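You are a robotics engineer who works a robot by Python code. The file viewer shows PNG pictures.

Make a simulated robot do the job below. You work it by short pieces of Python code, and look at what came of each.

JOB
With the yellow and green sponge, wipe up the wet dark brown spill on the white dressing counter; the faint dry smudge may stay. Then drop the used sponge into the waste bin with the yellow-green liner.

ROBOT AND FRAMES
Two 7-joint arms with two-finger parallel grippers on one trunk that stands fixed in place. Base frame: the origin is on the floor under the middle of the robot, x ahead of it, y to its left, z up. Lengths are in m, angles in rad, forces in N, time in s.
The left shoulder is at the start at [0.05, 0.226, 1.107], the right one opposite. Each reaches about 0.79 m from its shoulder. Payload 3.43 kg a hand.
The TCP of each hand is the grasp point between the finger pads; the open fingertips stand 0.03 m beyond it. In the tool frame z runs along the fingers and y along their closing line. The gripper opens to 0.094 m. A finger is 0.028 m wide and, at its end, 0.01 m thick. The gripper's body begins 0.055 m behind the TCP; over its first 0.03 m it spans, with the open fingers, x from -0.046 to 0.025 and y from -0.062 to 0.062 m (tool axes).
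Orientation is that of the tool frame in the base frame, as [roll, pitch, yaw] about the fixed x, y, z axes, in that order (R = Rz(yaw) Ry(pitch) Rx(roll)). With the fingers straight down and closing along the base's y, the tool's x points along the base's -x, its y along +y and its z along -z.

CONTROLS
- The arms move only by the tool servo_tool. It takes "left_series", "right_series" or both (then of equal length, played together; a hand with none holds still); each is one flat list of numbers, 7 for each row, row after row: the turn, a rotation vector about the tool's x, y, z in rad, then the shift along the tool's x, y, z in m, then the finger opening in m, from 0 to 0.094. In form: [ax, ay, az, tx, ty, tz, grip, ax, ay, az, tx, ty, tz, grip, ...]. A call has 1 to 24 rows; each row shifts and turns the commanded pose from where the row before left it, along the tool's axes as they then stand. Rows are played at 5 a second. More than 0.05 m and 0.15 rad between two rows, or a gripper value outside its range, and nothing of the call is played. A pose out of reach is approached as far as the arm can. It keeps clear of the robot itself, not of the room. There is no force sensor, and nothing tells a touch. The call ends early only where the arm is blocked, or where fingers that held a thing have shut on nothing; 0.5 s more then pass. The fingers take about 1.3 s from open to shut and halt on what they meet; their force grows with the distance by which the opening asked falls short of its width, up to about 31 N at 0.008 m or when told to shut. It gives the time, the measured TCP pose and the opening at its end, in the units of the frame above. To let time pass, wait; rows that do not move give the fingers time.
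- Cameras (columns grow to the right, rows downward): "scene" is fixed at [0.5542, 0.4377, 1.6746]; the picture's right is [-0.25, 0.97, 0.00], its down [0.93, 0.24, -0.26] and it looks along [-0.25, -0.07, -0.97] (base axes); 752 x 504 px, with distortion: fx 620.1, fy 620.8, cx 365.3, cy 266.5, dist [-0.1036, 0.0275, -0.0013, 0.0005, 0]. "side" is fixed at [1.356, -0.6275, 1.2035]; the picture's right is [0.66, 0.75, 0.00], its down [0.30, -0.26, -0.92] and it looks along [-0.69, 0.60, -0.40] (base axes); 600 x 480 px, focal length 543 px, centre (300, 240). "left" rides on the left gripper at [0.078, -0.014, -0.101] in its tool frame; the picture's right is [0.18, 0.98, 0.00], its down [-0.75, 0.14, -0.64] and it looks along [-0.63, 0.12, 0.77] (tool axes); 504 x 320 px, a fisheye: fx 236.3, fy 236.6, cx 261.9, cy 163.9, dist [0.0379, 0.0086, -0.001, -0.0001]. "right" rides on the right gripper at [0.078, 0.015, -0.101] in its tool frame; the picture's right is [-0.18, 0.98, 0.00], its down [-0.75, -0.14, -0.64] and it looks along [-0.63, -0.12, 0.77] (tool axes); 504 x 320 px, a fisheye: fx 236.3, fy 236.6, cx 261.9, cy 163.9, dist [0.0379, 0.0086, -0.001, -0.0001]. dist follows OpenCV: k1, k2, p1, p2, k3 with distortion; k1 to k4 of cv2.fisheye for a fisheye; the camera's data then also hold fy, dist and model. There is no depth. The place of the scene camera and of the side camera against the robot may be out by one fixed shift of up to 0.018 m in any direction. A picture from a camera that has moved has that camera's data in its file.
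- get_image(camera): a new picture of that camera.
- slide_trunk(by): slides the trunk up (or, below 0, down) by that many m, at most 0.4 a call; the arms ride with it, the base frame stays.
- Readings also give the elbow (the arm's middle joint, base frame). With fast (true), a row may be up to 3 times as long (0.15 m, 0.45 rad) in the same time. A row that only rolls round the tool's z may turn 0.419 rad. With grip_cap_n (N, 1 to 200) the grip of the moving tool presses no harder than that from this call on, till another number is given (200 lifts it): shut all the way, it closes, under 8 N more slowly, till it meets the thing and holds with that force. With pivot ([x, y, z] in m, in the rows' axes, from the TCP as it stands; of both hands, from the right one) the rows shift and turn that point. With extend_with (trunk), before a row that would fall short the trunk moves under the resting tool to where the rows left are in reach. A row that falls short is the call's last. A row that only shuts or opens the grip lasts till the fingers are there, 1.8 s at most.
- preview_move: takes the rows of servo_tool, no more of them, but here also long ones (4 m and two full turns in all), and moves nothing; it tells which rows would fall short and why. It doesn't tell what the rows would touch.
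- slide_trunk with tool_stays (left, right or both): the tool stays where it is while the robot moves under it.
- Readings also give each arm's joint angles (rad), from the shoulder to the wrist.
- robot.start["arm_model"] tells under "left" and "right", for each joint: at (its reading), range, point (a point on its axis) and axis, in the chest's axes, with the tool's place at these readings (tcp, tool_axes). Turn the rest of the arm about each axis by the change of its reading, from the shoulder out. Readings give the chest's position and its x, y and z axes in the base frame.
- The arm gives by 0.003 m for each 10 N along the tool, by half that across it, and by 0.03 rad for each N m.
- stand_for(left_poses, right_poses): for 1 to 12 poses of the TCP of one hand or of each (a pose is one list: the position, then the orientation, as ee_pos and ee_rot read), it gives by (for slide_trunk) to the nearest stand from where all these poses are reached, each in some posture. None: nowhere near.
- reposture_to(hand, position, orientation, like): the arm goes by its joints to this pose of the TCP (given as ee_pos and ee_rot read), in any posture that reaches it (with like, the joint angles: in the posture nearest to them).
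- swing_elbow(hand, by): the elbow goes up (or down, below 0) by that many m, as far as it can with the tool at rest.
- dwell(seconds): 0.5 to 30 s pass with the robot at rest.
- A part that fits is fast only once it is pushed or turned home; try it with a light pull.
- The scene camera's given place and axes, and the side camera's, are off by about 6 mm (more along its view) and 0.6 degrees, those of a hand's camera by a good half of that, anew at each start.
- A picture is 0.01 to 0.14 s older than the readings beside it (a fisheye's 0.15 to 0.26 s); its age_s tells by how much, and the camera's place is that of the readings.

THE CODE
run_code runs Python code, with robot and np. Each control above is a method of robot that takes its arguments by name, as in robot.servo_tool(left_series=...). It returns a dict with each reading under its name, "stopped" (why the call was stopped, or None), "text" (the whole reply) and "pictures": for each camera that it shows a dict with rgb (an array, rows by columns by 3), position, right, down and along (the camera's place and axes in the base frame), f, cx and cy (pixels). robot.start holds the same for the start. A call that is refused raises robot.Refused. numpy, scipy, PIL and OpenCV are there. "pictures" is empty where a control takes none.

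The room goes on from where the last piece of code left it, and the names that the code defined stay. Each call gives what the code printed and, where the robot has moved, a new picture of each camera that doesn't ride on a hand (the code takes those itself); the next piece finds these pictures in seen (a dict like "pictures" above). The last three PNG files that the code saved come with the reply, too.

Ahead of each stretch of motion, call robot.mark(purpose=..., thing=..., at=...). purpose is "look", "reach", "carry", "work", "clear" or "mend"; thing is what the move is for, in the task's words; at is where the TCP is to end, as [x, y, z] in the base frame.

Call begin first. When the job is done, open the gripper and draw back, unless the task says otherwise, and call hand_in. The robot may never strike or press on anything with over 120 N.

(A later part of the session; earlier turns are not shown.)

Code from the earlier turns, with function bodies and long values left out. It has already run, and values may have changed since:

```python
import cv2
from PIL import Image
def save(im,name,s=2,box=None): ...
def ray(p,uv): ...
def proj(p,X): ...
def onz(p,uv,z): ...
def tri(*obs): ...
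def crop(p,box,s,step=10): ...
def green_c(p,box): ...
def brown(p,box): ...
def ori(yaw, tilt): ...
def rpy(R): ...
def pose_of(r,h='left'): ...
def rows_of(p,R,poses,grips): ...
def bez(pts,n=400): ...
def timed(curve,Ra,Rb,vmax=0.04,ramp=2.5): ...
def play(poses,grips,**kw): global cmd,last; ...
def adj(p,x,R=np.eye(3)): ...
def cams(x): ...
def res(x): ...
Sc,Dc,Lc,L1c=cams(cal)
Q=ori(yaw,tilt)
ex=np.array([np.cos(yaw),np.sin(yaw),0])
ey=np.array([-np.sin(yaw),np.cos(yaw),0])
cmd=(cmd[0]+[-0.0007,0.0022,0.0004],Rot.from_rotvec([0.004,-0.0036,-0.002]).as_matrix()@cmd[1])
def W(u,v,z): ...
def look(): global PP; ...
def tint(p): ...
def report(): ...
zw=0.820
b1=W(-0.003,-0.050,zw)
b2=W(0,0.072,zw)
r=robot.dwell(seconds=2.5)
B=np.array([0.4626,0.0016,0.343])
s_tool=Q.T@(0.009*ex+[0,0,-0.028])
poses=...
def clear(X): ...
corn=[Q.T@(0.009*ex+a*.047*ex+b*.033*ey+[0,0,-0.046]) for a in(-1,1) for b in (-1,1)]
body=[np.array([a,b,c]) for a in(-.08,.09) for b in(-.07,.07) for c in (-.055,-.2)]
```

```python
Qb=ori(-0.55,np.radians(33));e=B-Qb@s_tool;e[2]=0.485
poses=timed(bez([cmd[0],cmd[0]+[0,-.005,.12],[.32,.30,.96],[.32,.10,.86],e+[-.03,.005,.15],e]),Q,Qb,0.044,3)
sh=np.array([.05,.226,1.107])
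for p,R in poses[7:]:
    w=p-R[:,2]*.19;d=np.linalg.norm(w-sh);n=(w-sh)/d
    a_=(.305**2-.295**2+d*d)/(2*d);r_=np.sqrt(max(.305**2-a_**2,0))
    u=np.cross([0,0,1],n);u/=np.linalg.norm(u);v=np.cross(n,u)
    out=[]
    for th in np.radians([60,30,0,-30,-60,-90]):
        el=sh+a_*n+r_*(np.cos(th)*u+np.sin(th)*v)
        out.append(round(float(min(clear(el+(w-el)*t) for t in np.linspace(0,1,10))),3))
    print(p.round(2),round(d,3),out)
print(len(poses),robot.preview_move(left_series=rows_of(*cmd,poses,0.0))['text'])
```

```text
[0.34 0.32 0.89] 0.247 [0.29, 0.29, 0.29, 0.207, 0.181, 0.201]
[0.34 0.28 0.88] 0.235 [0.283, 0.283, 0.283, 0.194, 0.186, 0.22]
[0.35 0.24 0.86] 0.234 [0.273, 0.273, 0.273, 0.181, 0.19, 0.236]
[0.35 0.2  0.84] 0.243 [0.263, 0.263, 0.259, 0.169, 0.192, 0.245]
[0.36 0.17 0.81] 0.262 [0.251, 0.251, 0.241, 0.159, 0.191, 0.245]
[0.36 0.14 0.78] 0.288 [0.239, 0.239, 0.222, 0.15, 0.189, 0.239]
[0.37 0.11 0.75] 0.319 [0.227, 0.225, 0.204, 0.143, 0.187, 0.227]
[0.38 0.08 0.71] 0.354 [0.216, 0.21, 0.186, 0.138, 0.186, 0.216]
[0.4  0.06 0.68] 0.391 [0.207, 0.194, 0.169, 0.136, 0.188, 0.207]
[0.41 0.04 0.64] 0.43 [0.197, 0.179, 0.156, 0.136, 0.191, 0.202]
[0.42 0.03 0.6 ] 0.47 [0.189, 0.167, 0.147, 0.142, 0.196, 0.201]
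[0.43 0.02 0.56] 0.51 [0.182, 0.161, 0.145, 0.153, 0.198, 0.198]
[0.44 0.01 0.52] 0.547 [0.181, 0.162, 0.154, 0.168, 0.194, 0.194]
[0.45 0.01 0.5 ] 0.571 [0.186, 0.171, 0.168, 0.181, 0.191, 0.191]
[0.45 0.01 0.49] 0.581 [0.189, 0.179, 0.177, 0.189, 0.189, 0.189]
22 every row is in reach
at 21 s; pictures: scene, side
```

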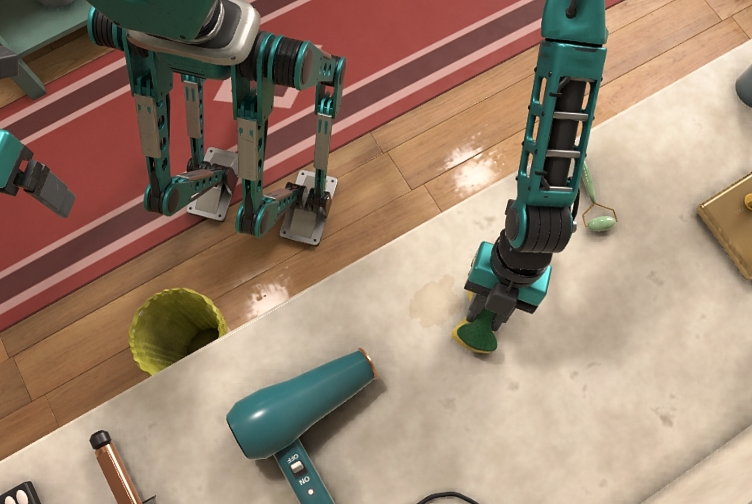

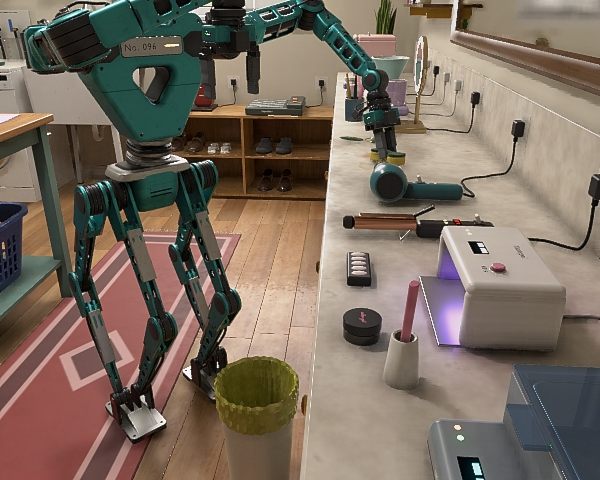

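```python
robot.mark(purpose='carry',thing='used sponge to the waste bin with the yellow-green liner',at=e.tolist())
play(poses,0.0)
look();report()
Image.fromarray(crop(PP['side'],(150,220,350,470),4,20)).save('b.png')
```

```text
time: 26.8
left_ee_pos: [0.4494, 0.0078, 0.4876]
left_ee_rot: [-3.14, 0.579, 2.591]
left_gripper_width: 0.0111
left_joint angles: [0.463, 0.005, -1.161, 0.648, 0.216, -0.365, 0.487]
left_elbow: [0.1905, 0.2136, 0.8381]
right_ee_pos: [0.4101, 0.0106, 1.0576]
right_ee_rot: [3.142, 0.0, 3.14]
right_gripper_width: 0.0943
right_joint angles: [1.669, 0.173, -1.232, 1.564, -1.47, 1.925, -1.716]
right_elbow: [0.3487, -0.2595, 1.145]
left joints allow a turn about the tool's z of: [5.061, -1.222]
trunk travel left (down, up): [-0.134, 0.132]
chest position: [-0.0001, 0.0004, 1.1076]
chest axes: [[1.0, 0.0, 0.0], [0.0, 1.0, 0.0], [0.0, 0.0, 1.0]]
stopped None err [-0.0004 -0.0017  0.0026] [-0.0027 -0.0019 -0.0015]
tint 0.03 0.0426 0.0494 0.0344
at 27 s; pictures: scene, side, a.png, c.png, b.png
```

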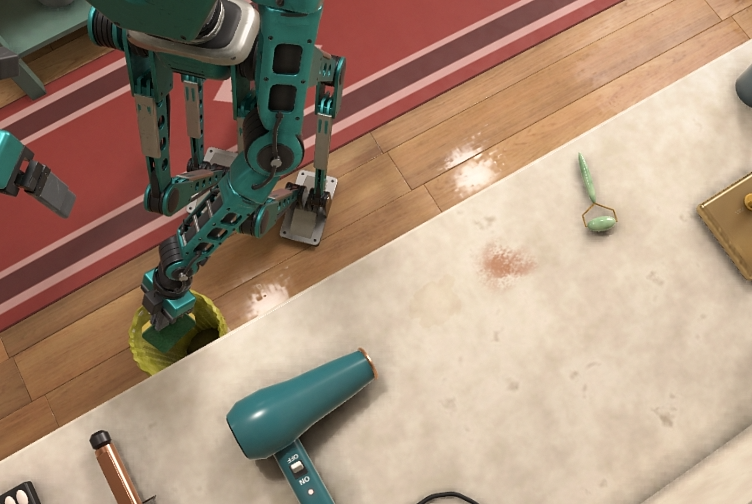

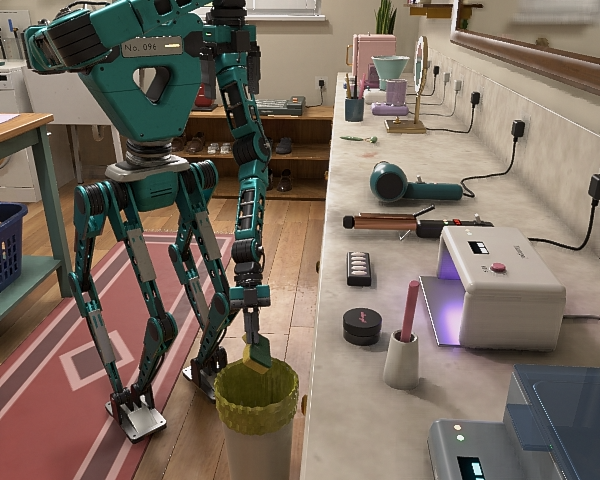

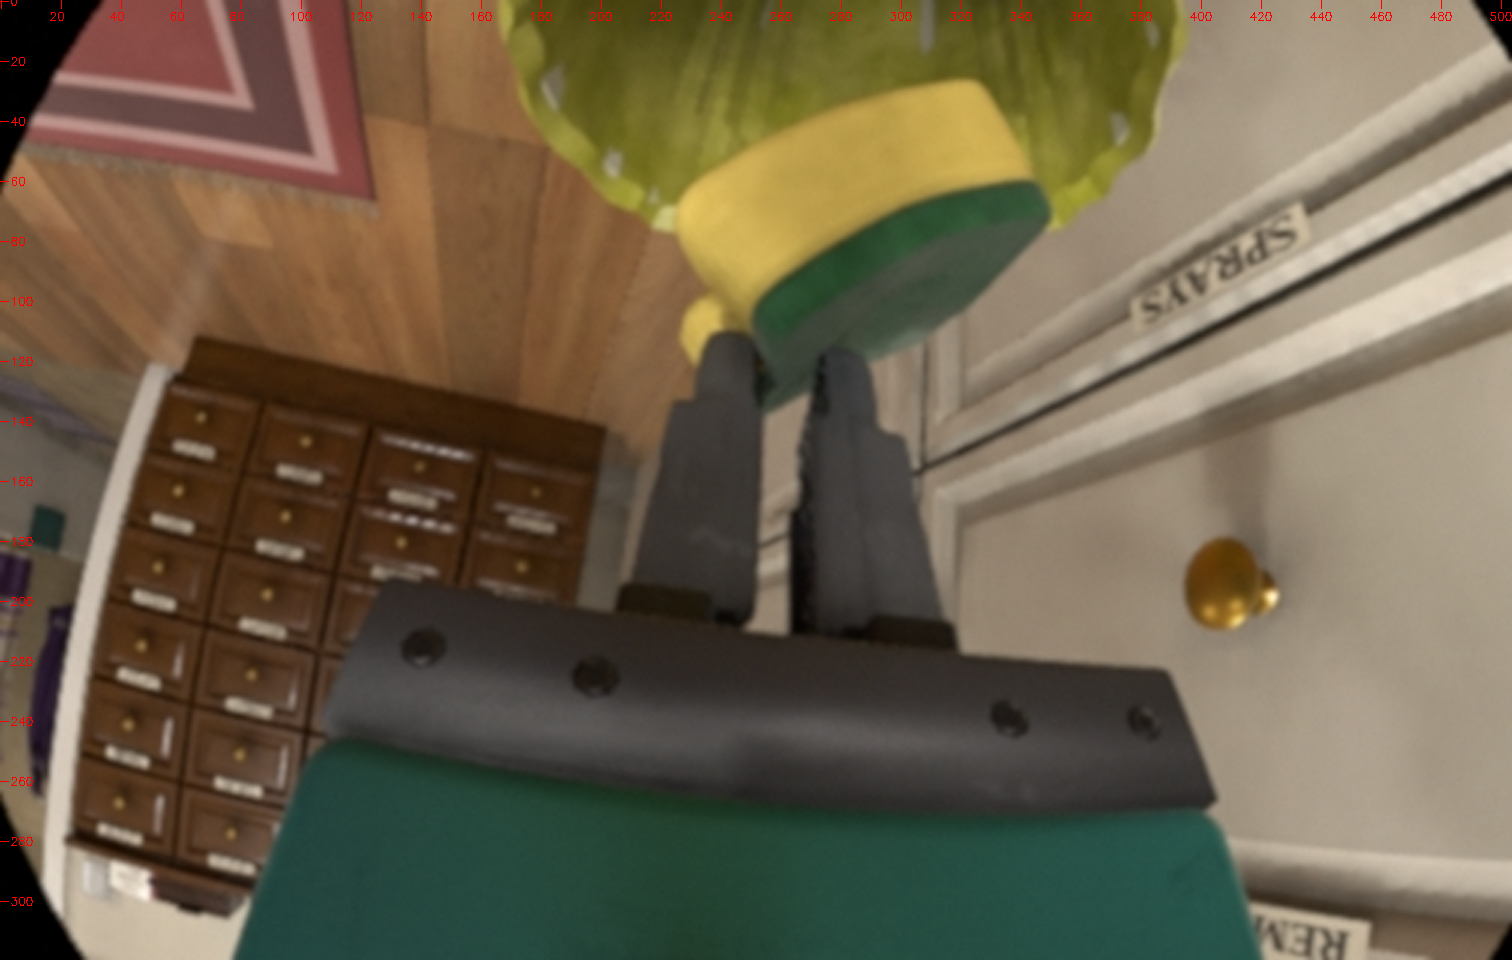

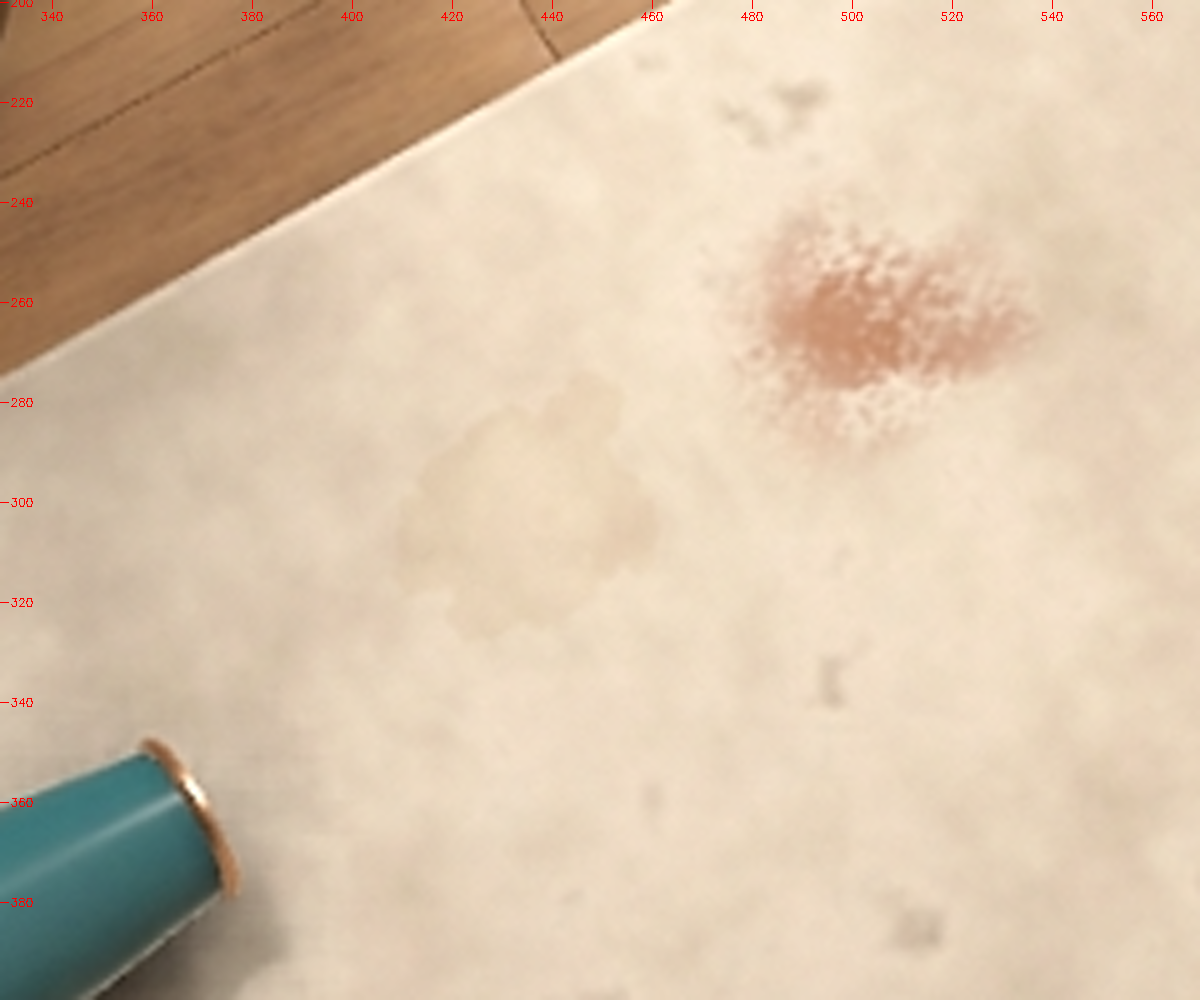

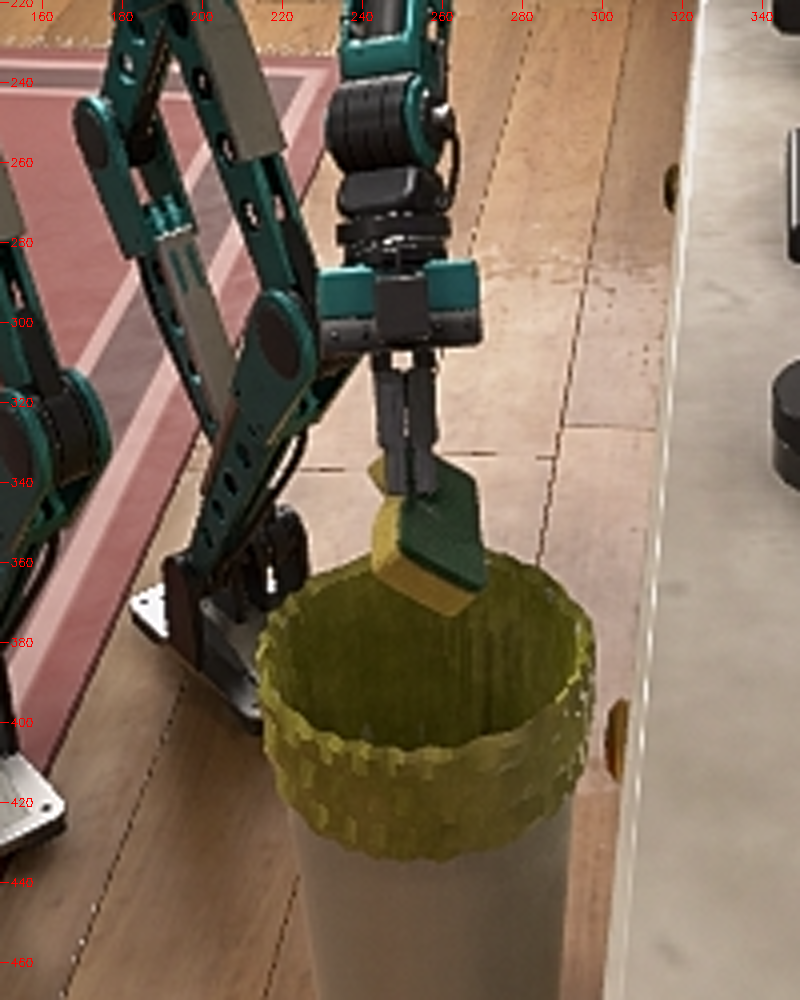

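```python
X,er=tri((Sc,(169,335)),(Dc,(256.5,353.5)));print(X,er,np.linalg.norm(X[:2]-B[:2]))
if np.linalg.norm(X[:2]-B[:2])<0.028:
    robot.mark(purpose='clear',thing='used sponge',at=e.tolist())
    play([cmd],0.094)
    look();report()
    PR=robot.get_image(camera='right')['pictures']['right']
    Image.fromarray(crop(PR,(190,0,340,110),7,20)).save('c.png')
    Image.fromarray(crop(PP['scene'],(110,250,260,390),7,20)).save('b.png')
```

```text
[0.4716 0.0094 0.4286] [0.0065, 0.0065] 0.011909659944767531
time: 29.0
left_ee_pos: [0.4494, 0.008, 0.4875]
left_ee_rot: [-3.139, 0.578, 2.589]
left_gripper_width: 0.094
left_joint angles: [0.463, 0.005, -1.161, 0.646, 0.218, -0.365, 0.485]
left_elbow: [0.1905, 0.2136, 0.8381]
right_ee_pos: [0.4101, 0.0107, 1.0576]
right_ee_rot: [3.142, 0.0, 3.14]
right_gripper_width: 0.0943
right_joint angles: [1.669, 0.173, -1.232, 1.564, -1.47, 1.925, -1.716]
right_elbow: [0.3487, -0.2595, 1.145]
left joints allow a turn about the tool's z of: [5.061, -1.222]
trunk travel left (down, up): [-0.134, 0.132]
chest position: [-0.0001, 0.0004, 1.1076]
chest axes: [[1.0, 0.0, 0.0], [0.0, 1.0, 0.0], [0.0, 0.0, 1.0]]
stopped None err [-0.0004 -0.0015  0.0025] [-0.0029 -0.0006 -0.004 ]
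tint 0.0241 0.0357 0.0403 0.0285
at 29 s; pictures: scene, side, a.png, c.png, b.png
```

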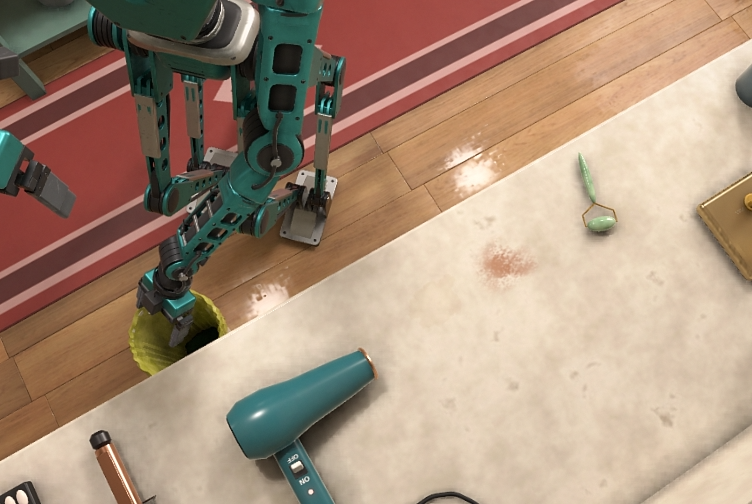

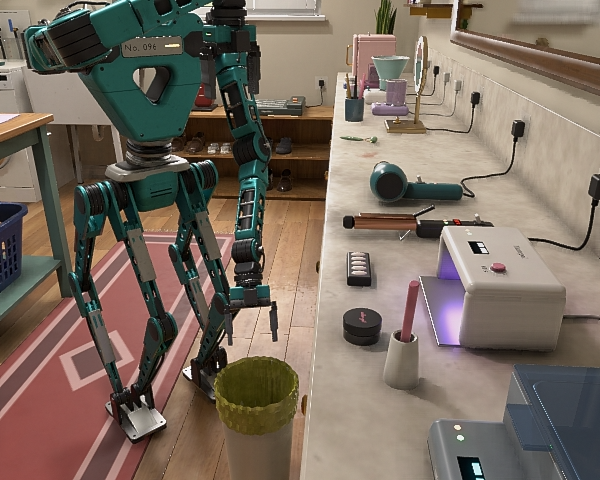

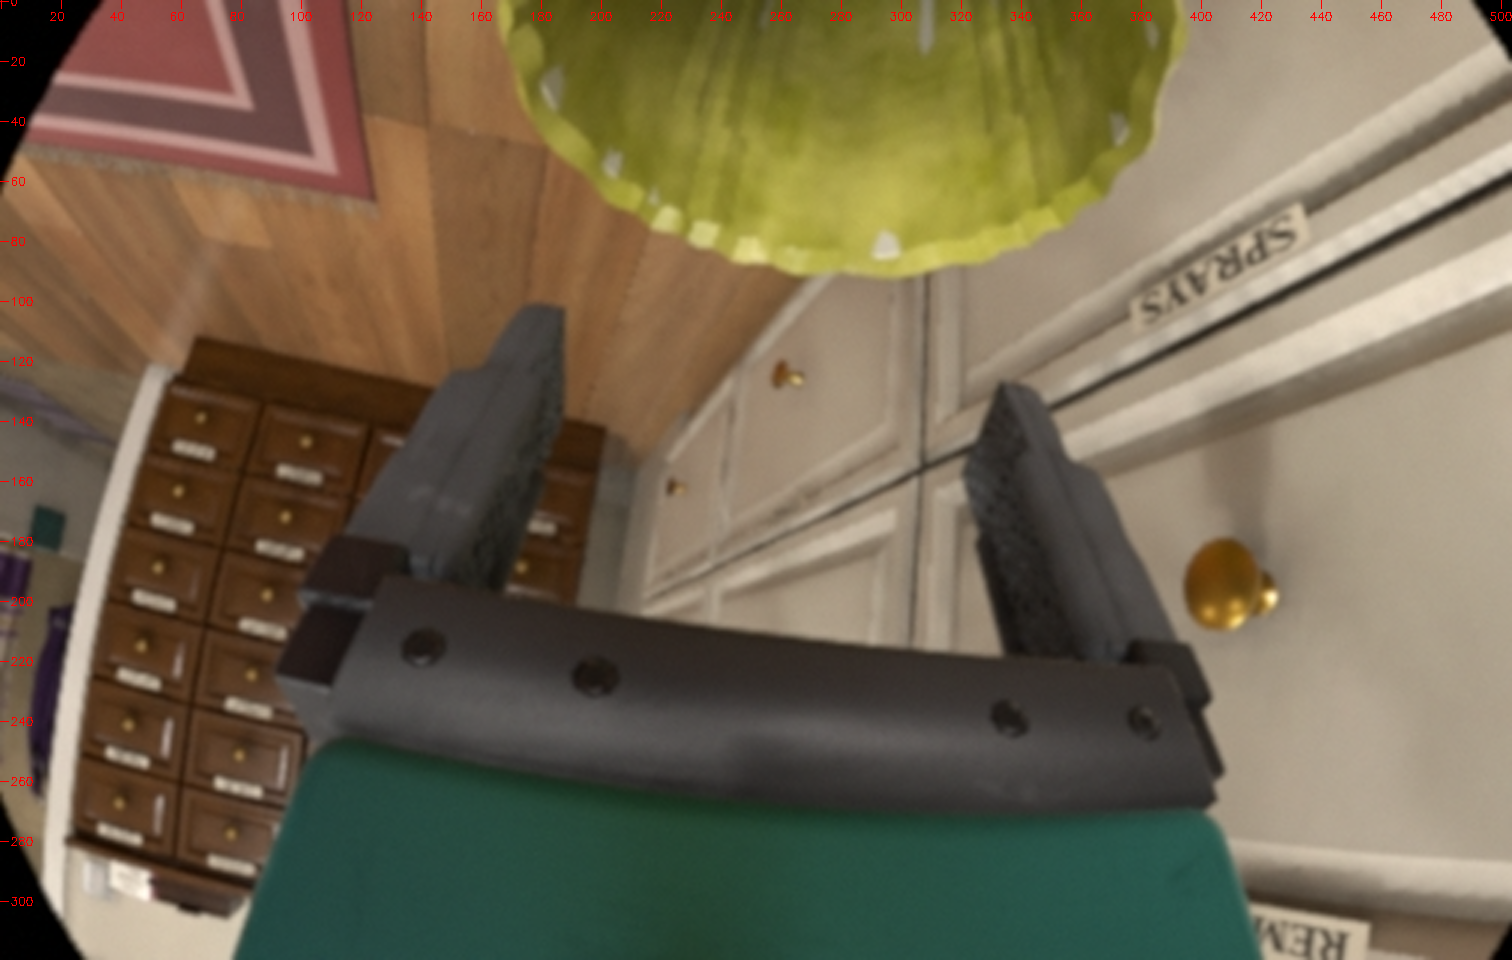

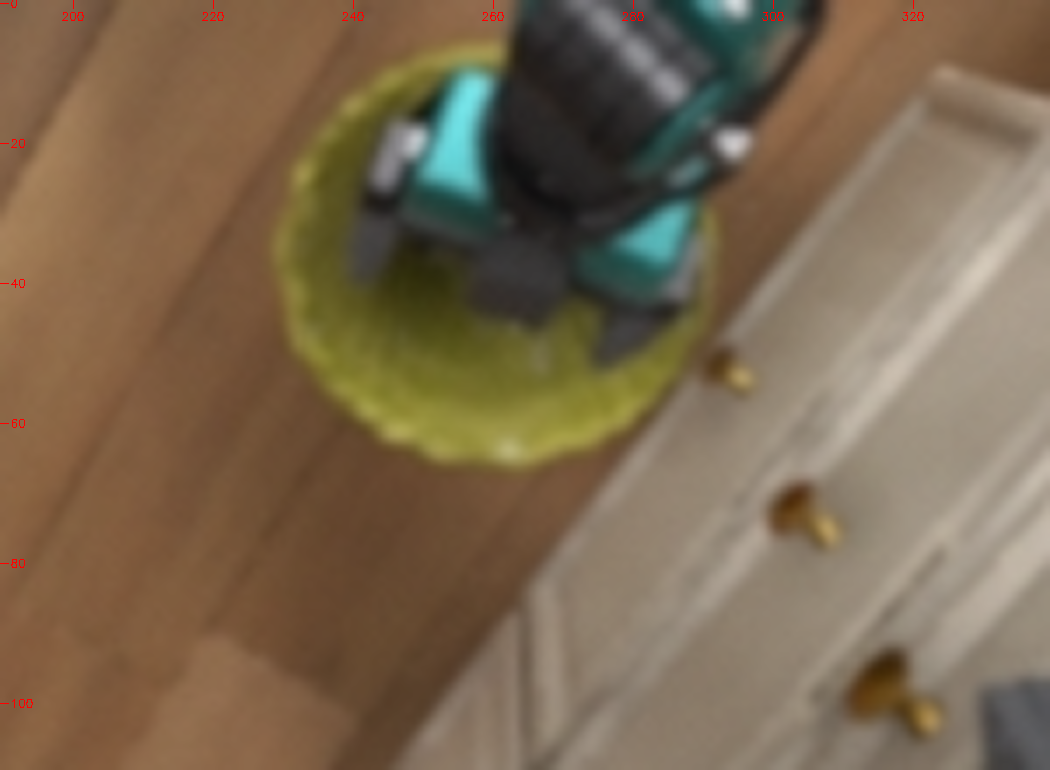

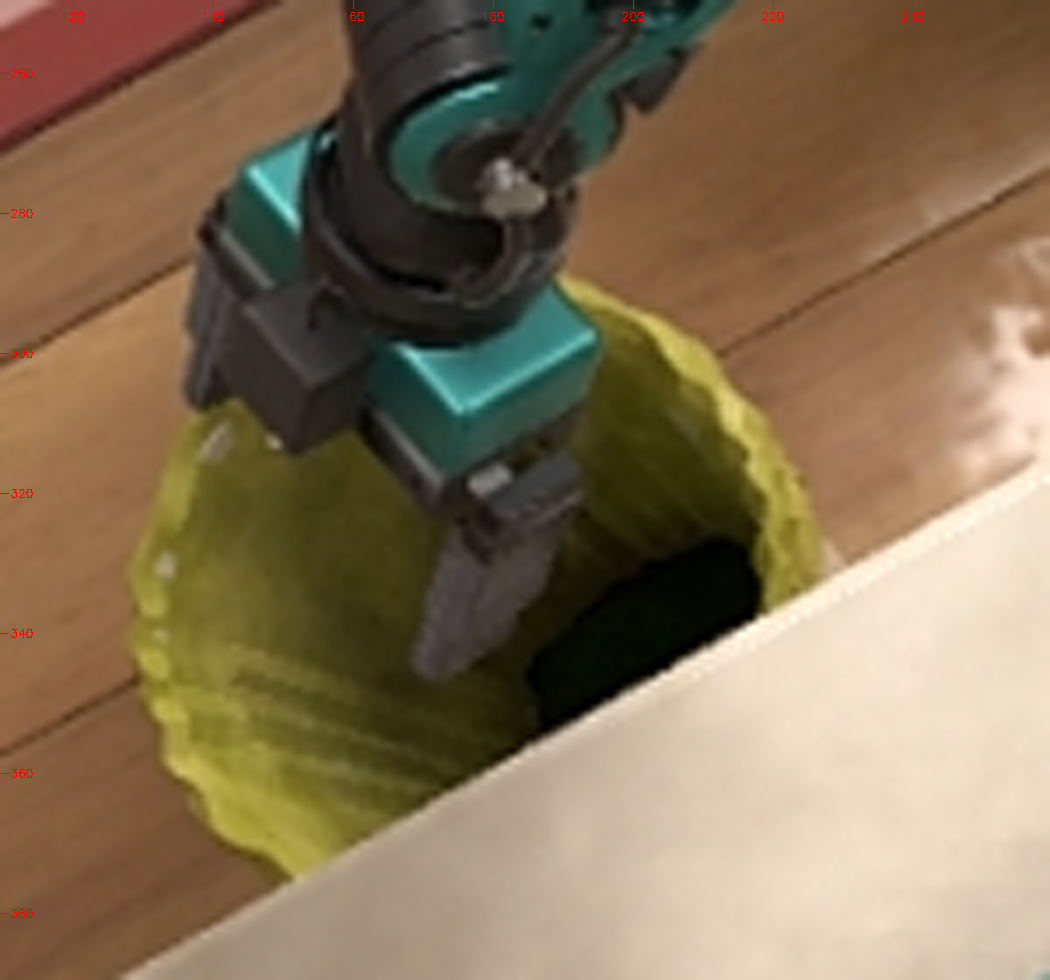

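```python
h=np.array([0.37,0.09,0.68])
poses=timed(bez([cmd[0],cmd[0]+[-.025,.015,.09],h]),Qb,Qb,0.04,2.5)
pv=robot.preview_move(left_series=rows_of(*cmd,poses,0.094))['text'];print(pv)
if 'every row' in pv:
    robot.mark(purpose='clear',thing='waste bin with the yellow-green liner',at=h.tolist())
    play(poses,0.094)
    look();report()
    PR=robot.get_image(camera='right')['pictures']['right']
    Image.fromarray(crop(PR,(190,0,340,110),7,20)).save('a.png')
```

```text
every row is in reach
time: 31.1
left_ee_pos: [0.3681, 0.0926, 0.6808]
left_ee_rot: [-3.141, 0.579, 2.592]
left_gripper_width: 0.094
left_joint angles: [0.298, 0.665, -1.073, 1.981, 0.246, -1.033, 0.625]
left_elbow: [0.1301, 0.399, 0.8699]
right_ee_pos: [0.4101, 0.0107, 1.0577]
right_ee_rot: [3.142, 0.0, 3.14]
right_gripper_width: 0.0943
right_joint angles: [1.67, 0.173, -1.23, 1.564, -1.47, 1.927, -1.716]
right_elbow: [0.3487, -0.2595, 1.145]
left joints allow a turn about the tool's z of: [4.887, -2.443]
trunk travel left (down, up): [-0.134, 0.132]
chest position: [-0.0007, 0.0003, 1.1065]
chest axes: [[1.0, 0.0, 0.0], [0.0, 1.0, 0.0], [0.0, 0.0, 1.0]]
stopped None err [-0.0019  0.0026  0.0008] [-0.002  -0.0023  0.0001]
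tint 0.015 0.0314 0.0364 0.0207
at 31 s; pictures: scene, side, c.png, b.png, a.png
```

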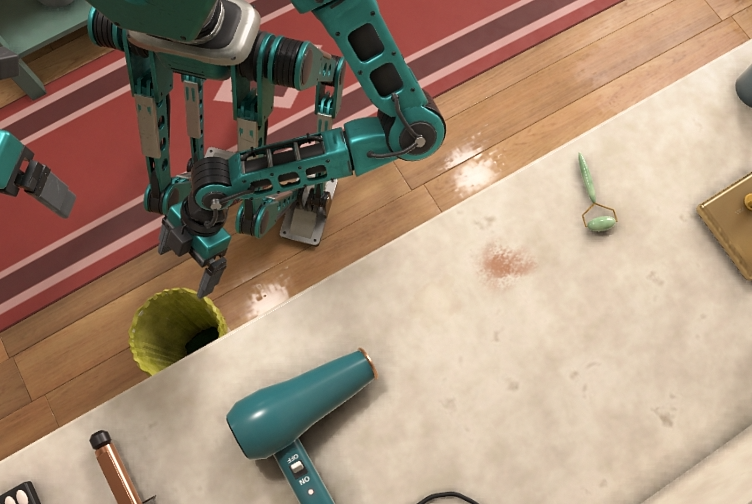

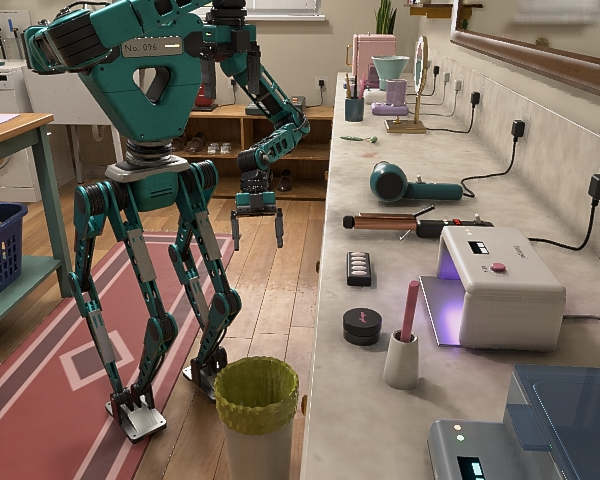

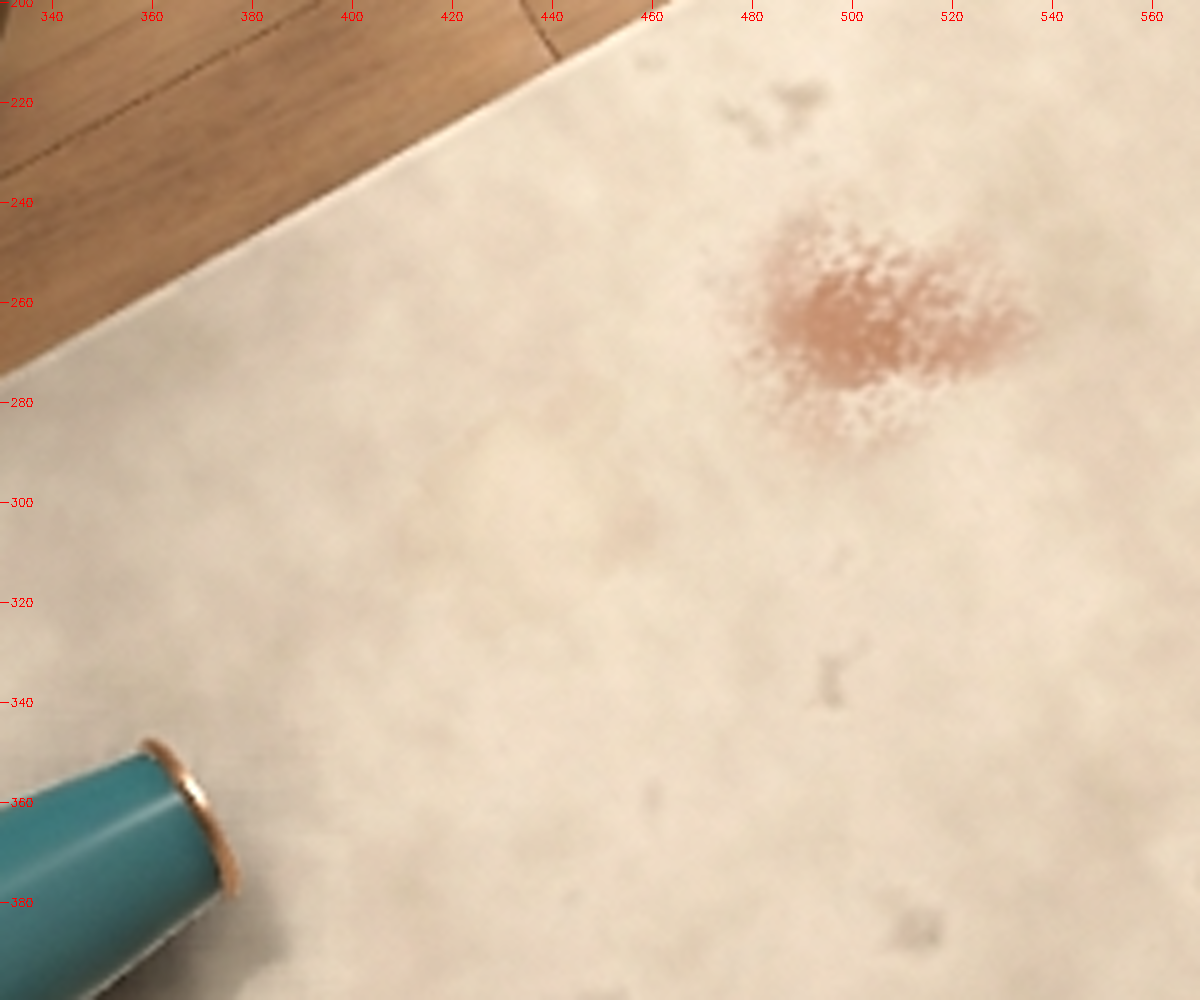

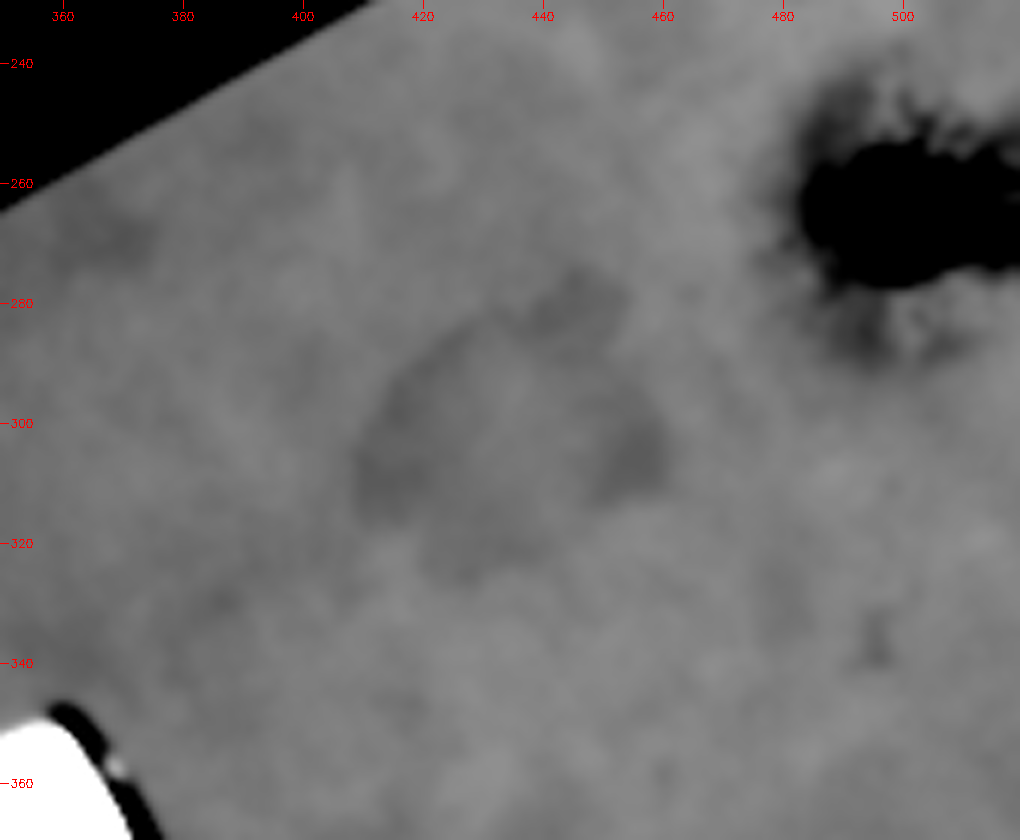

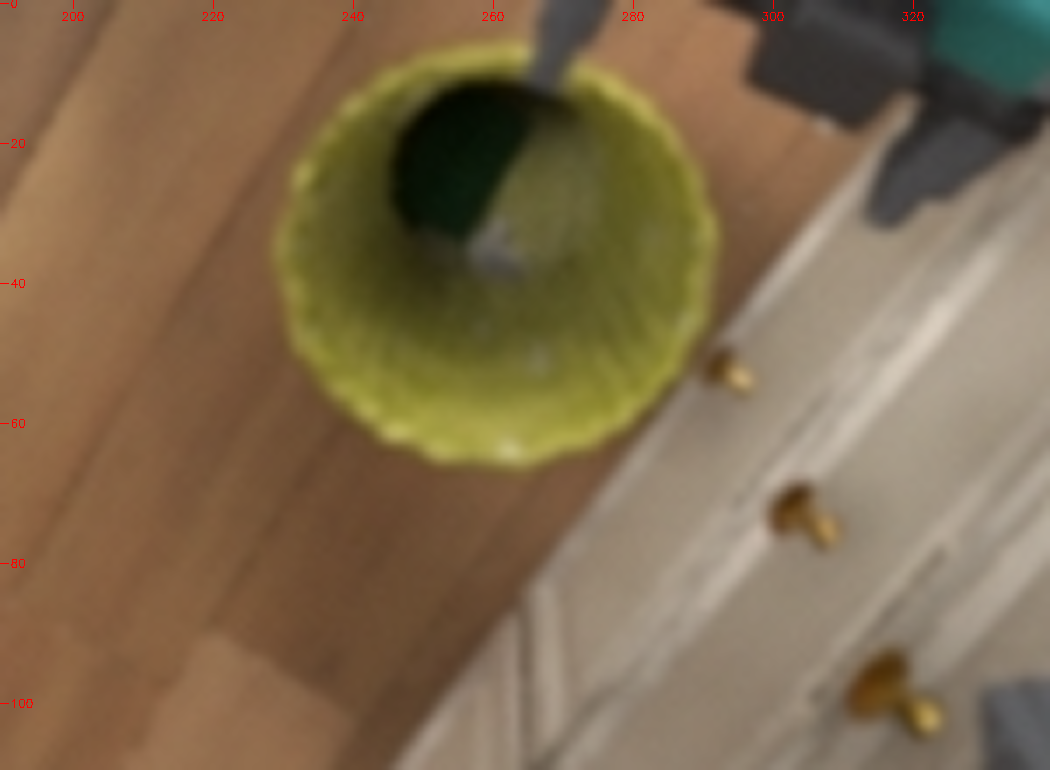

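Request:
hand_in()

```text
Handed in.
```

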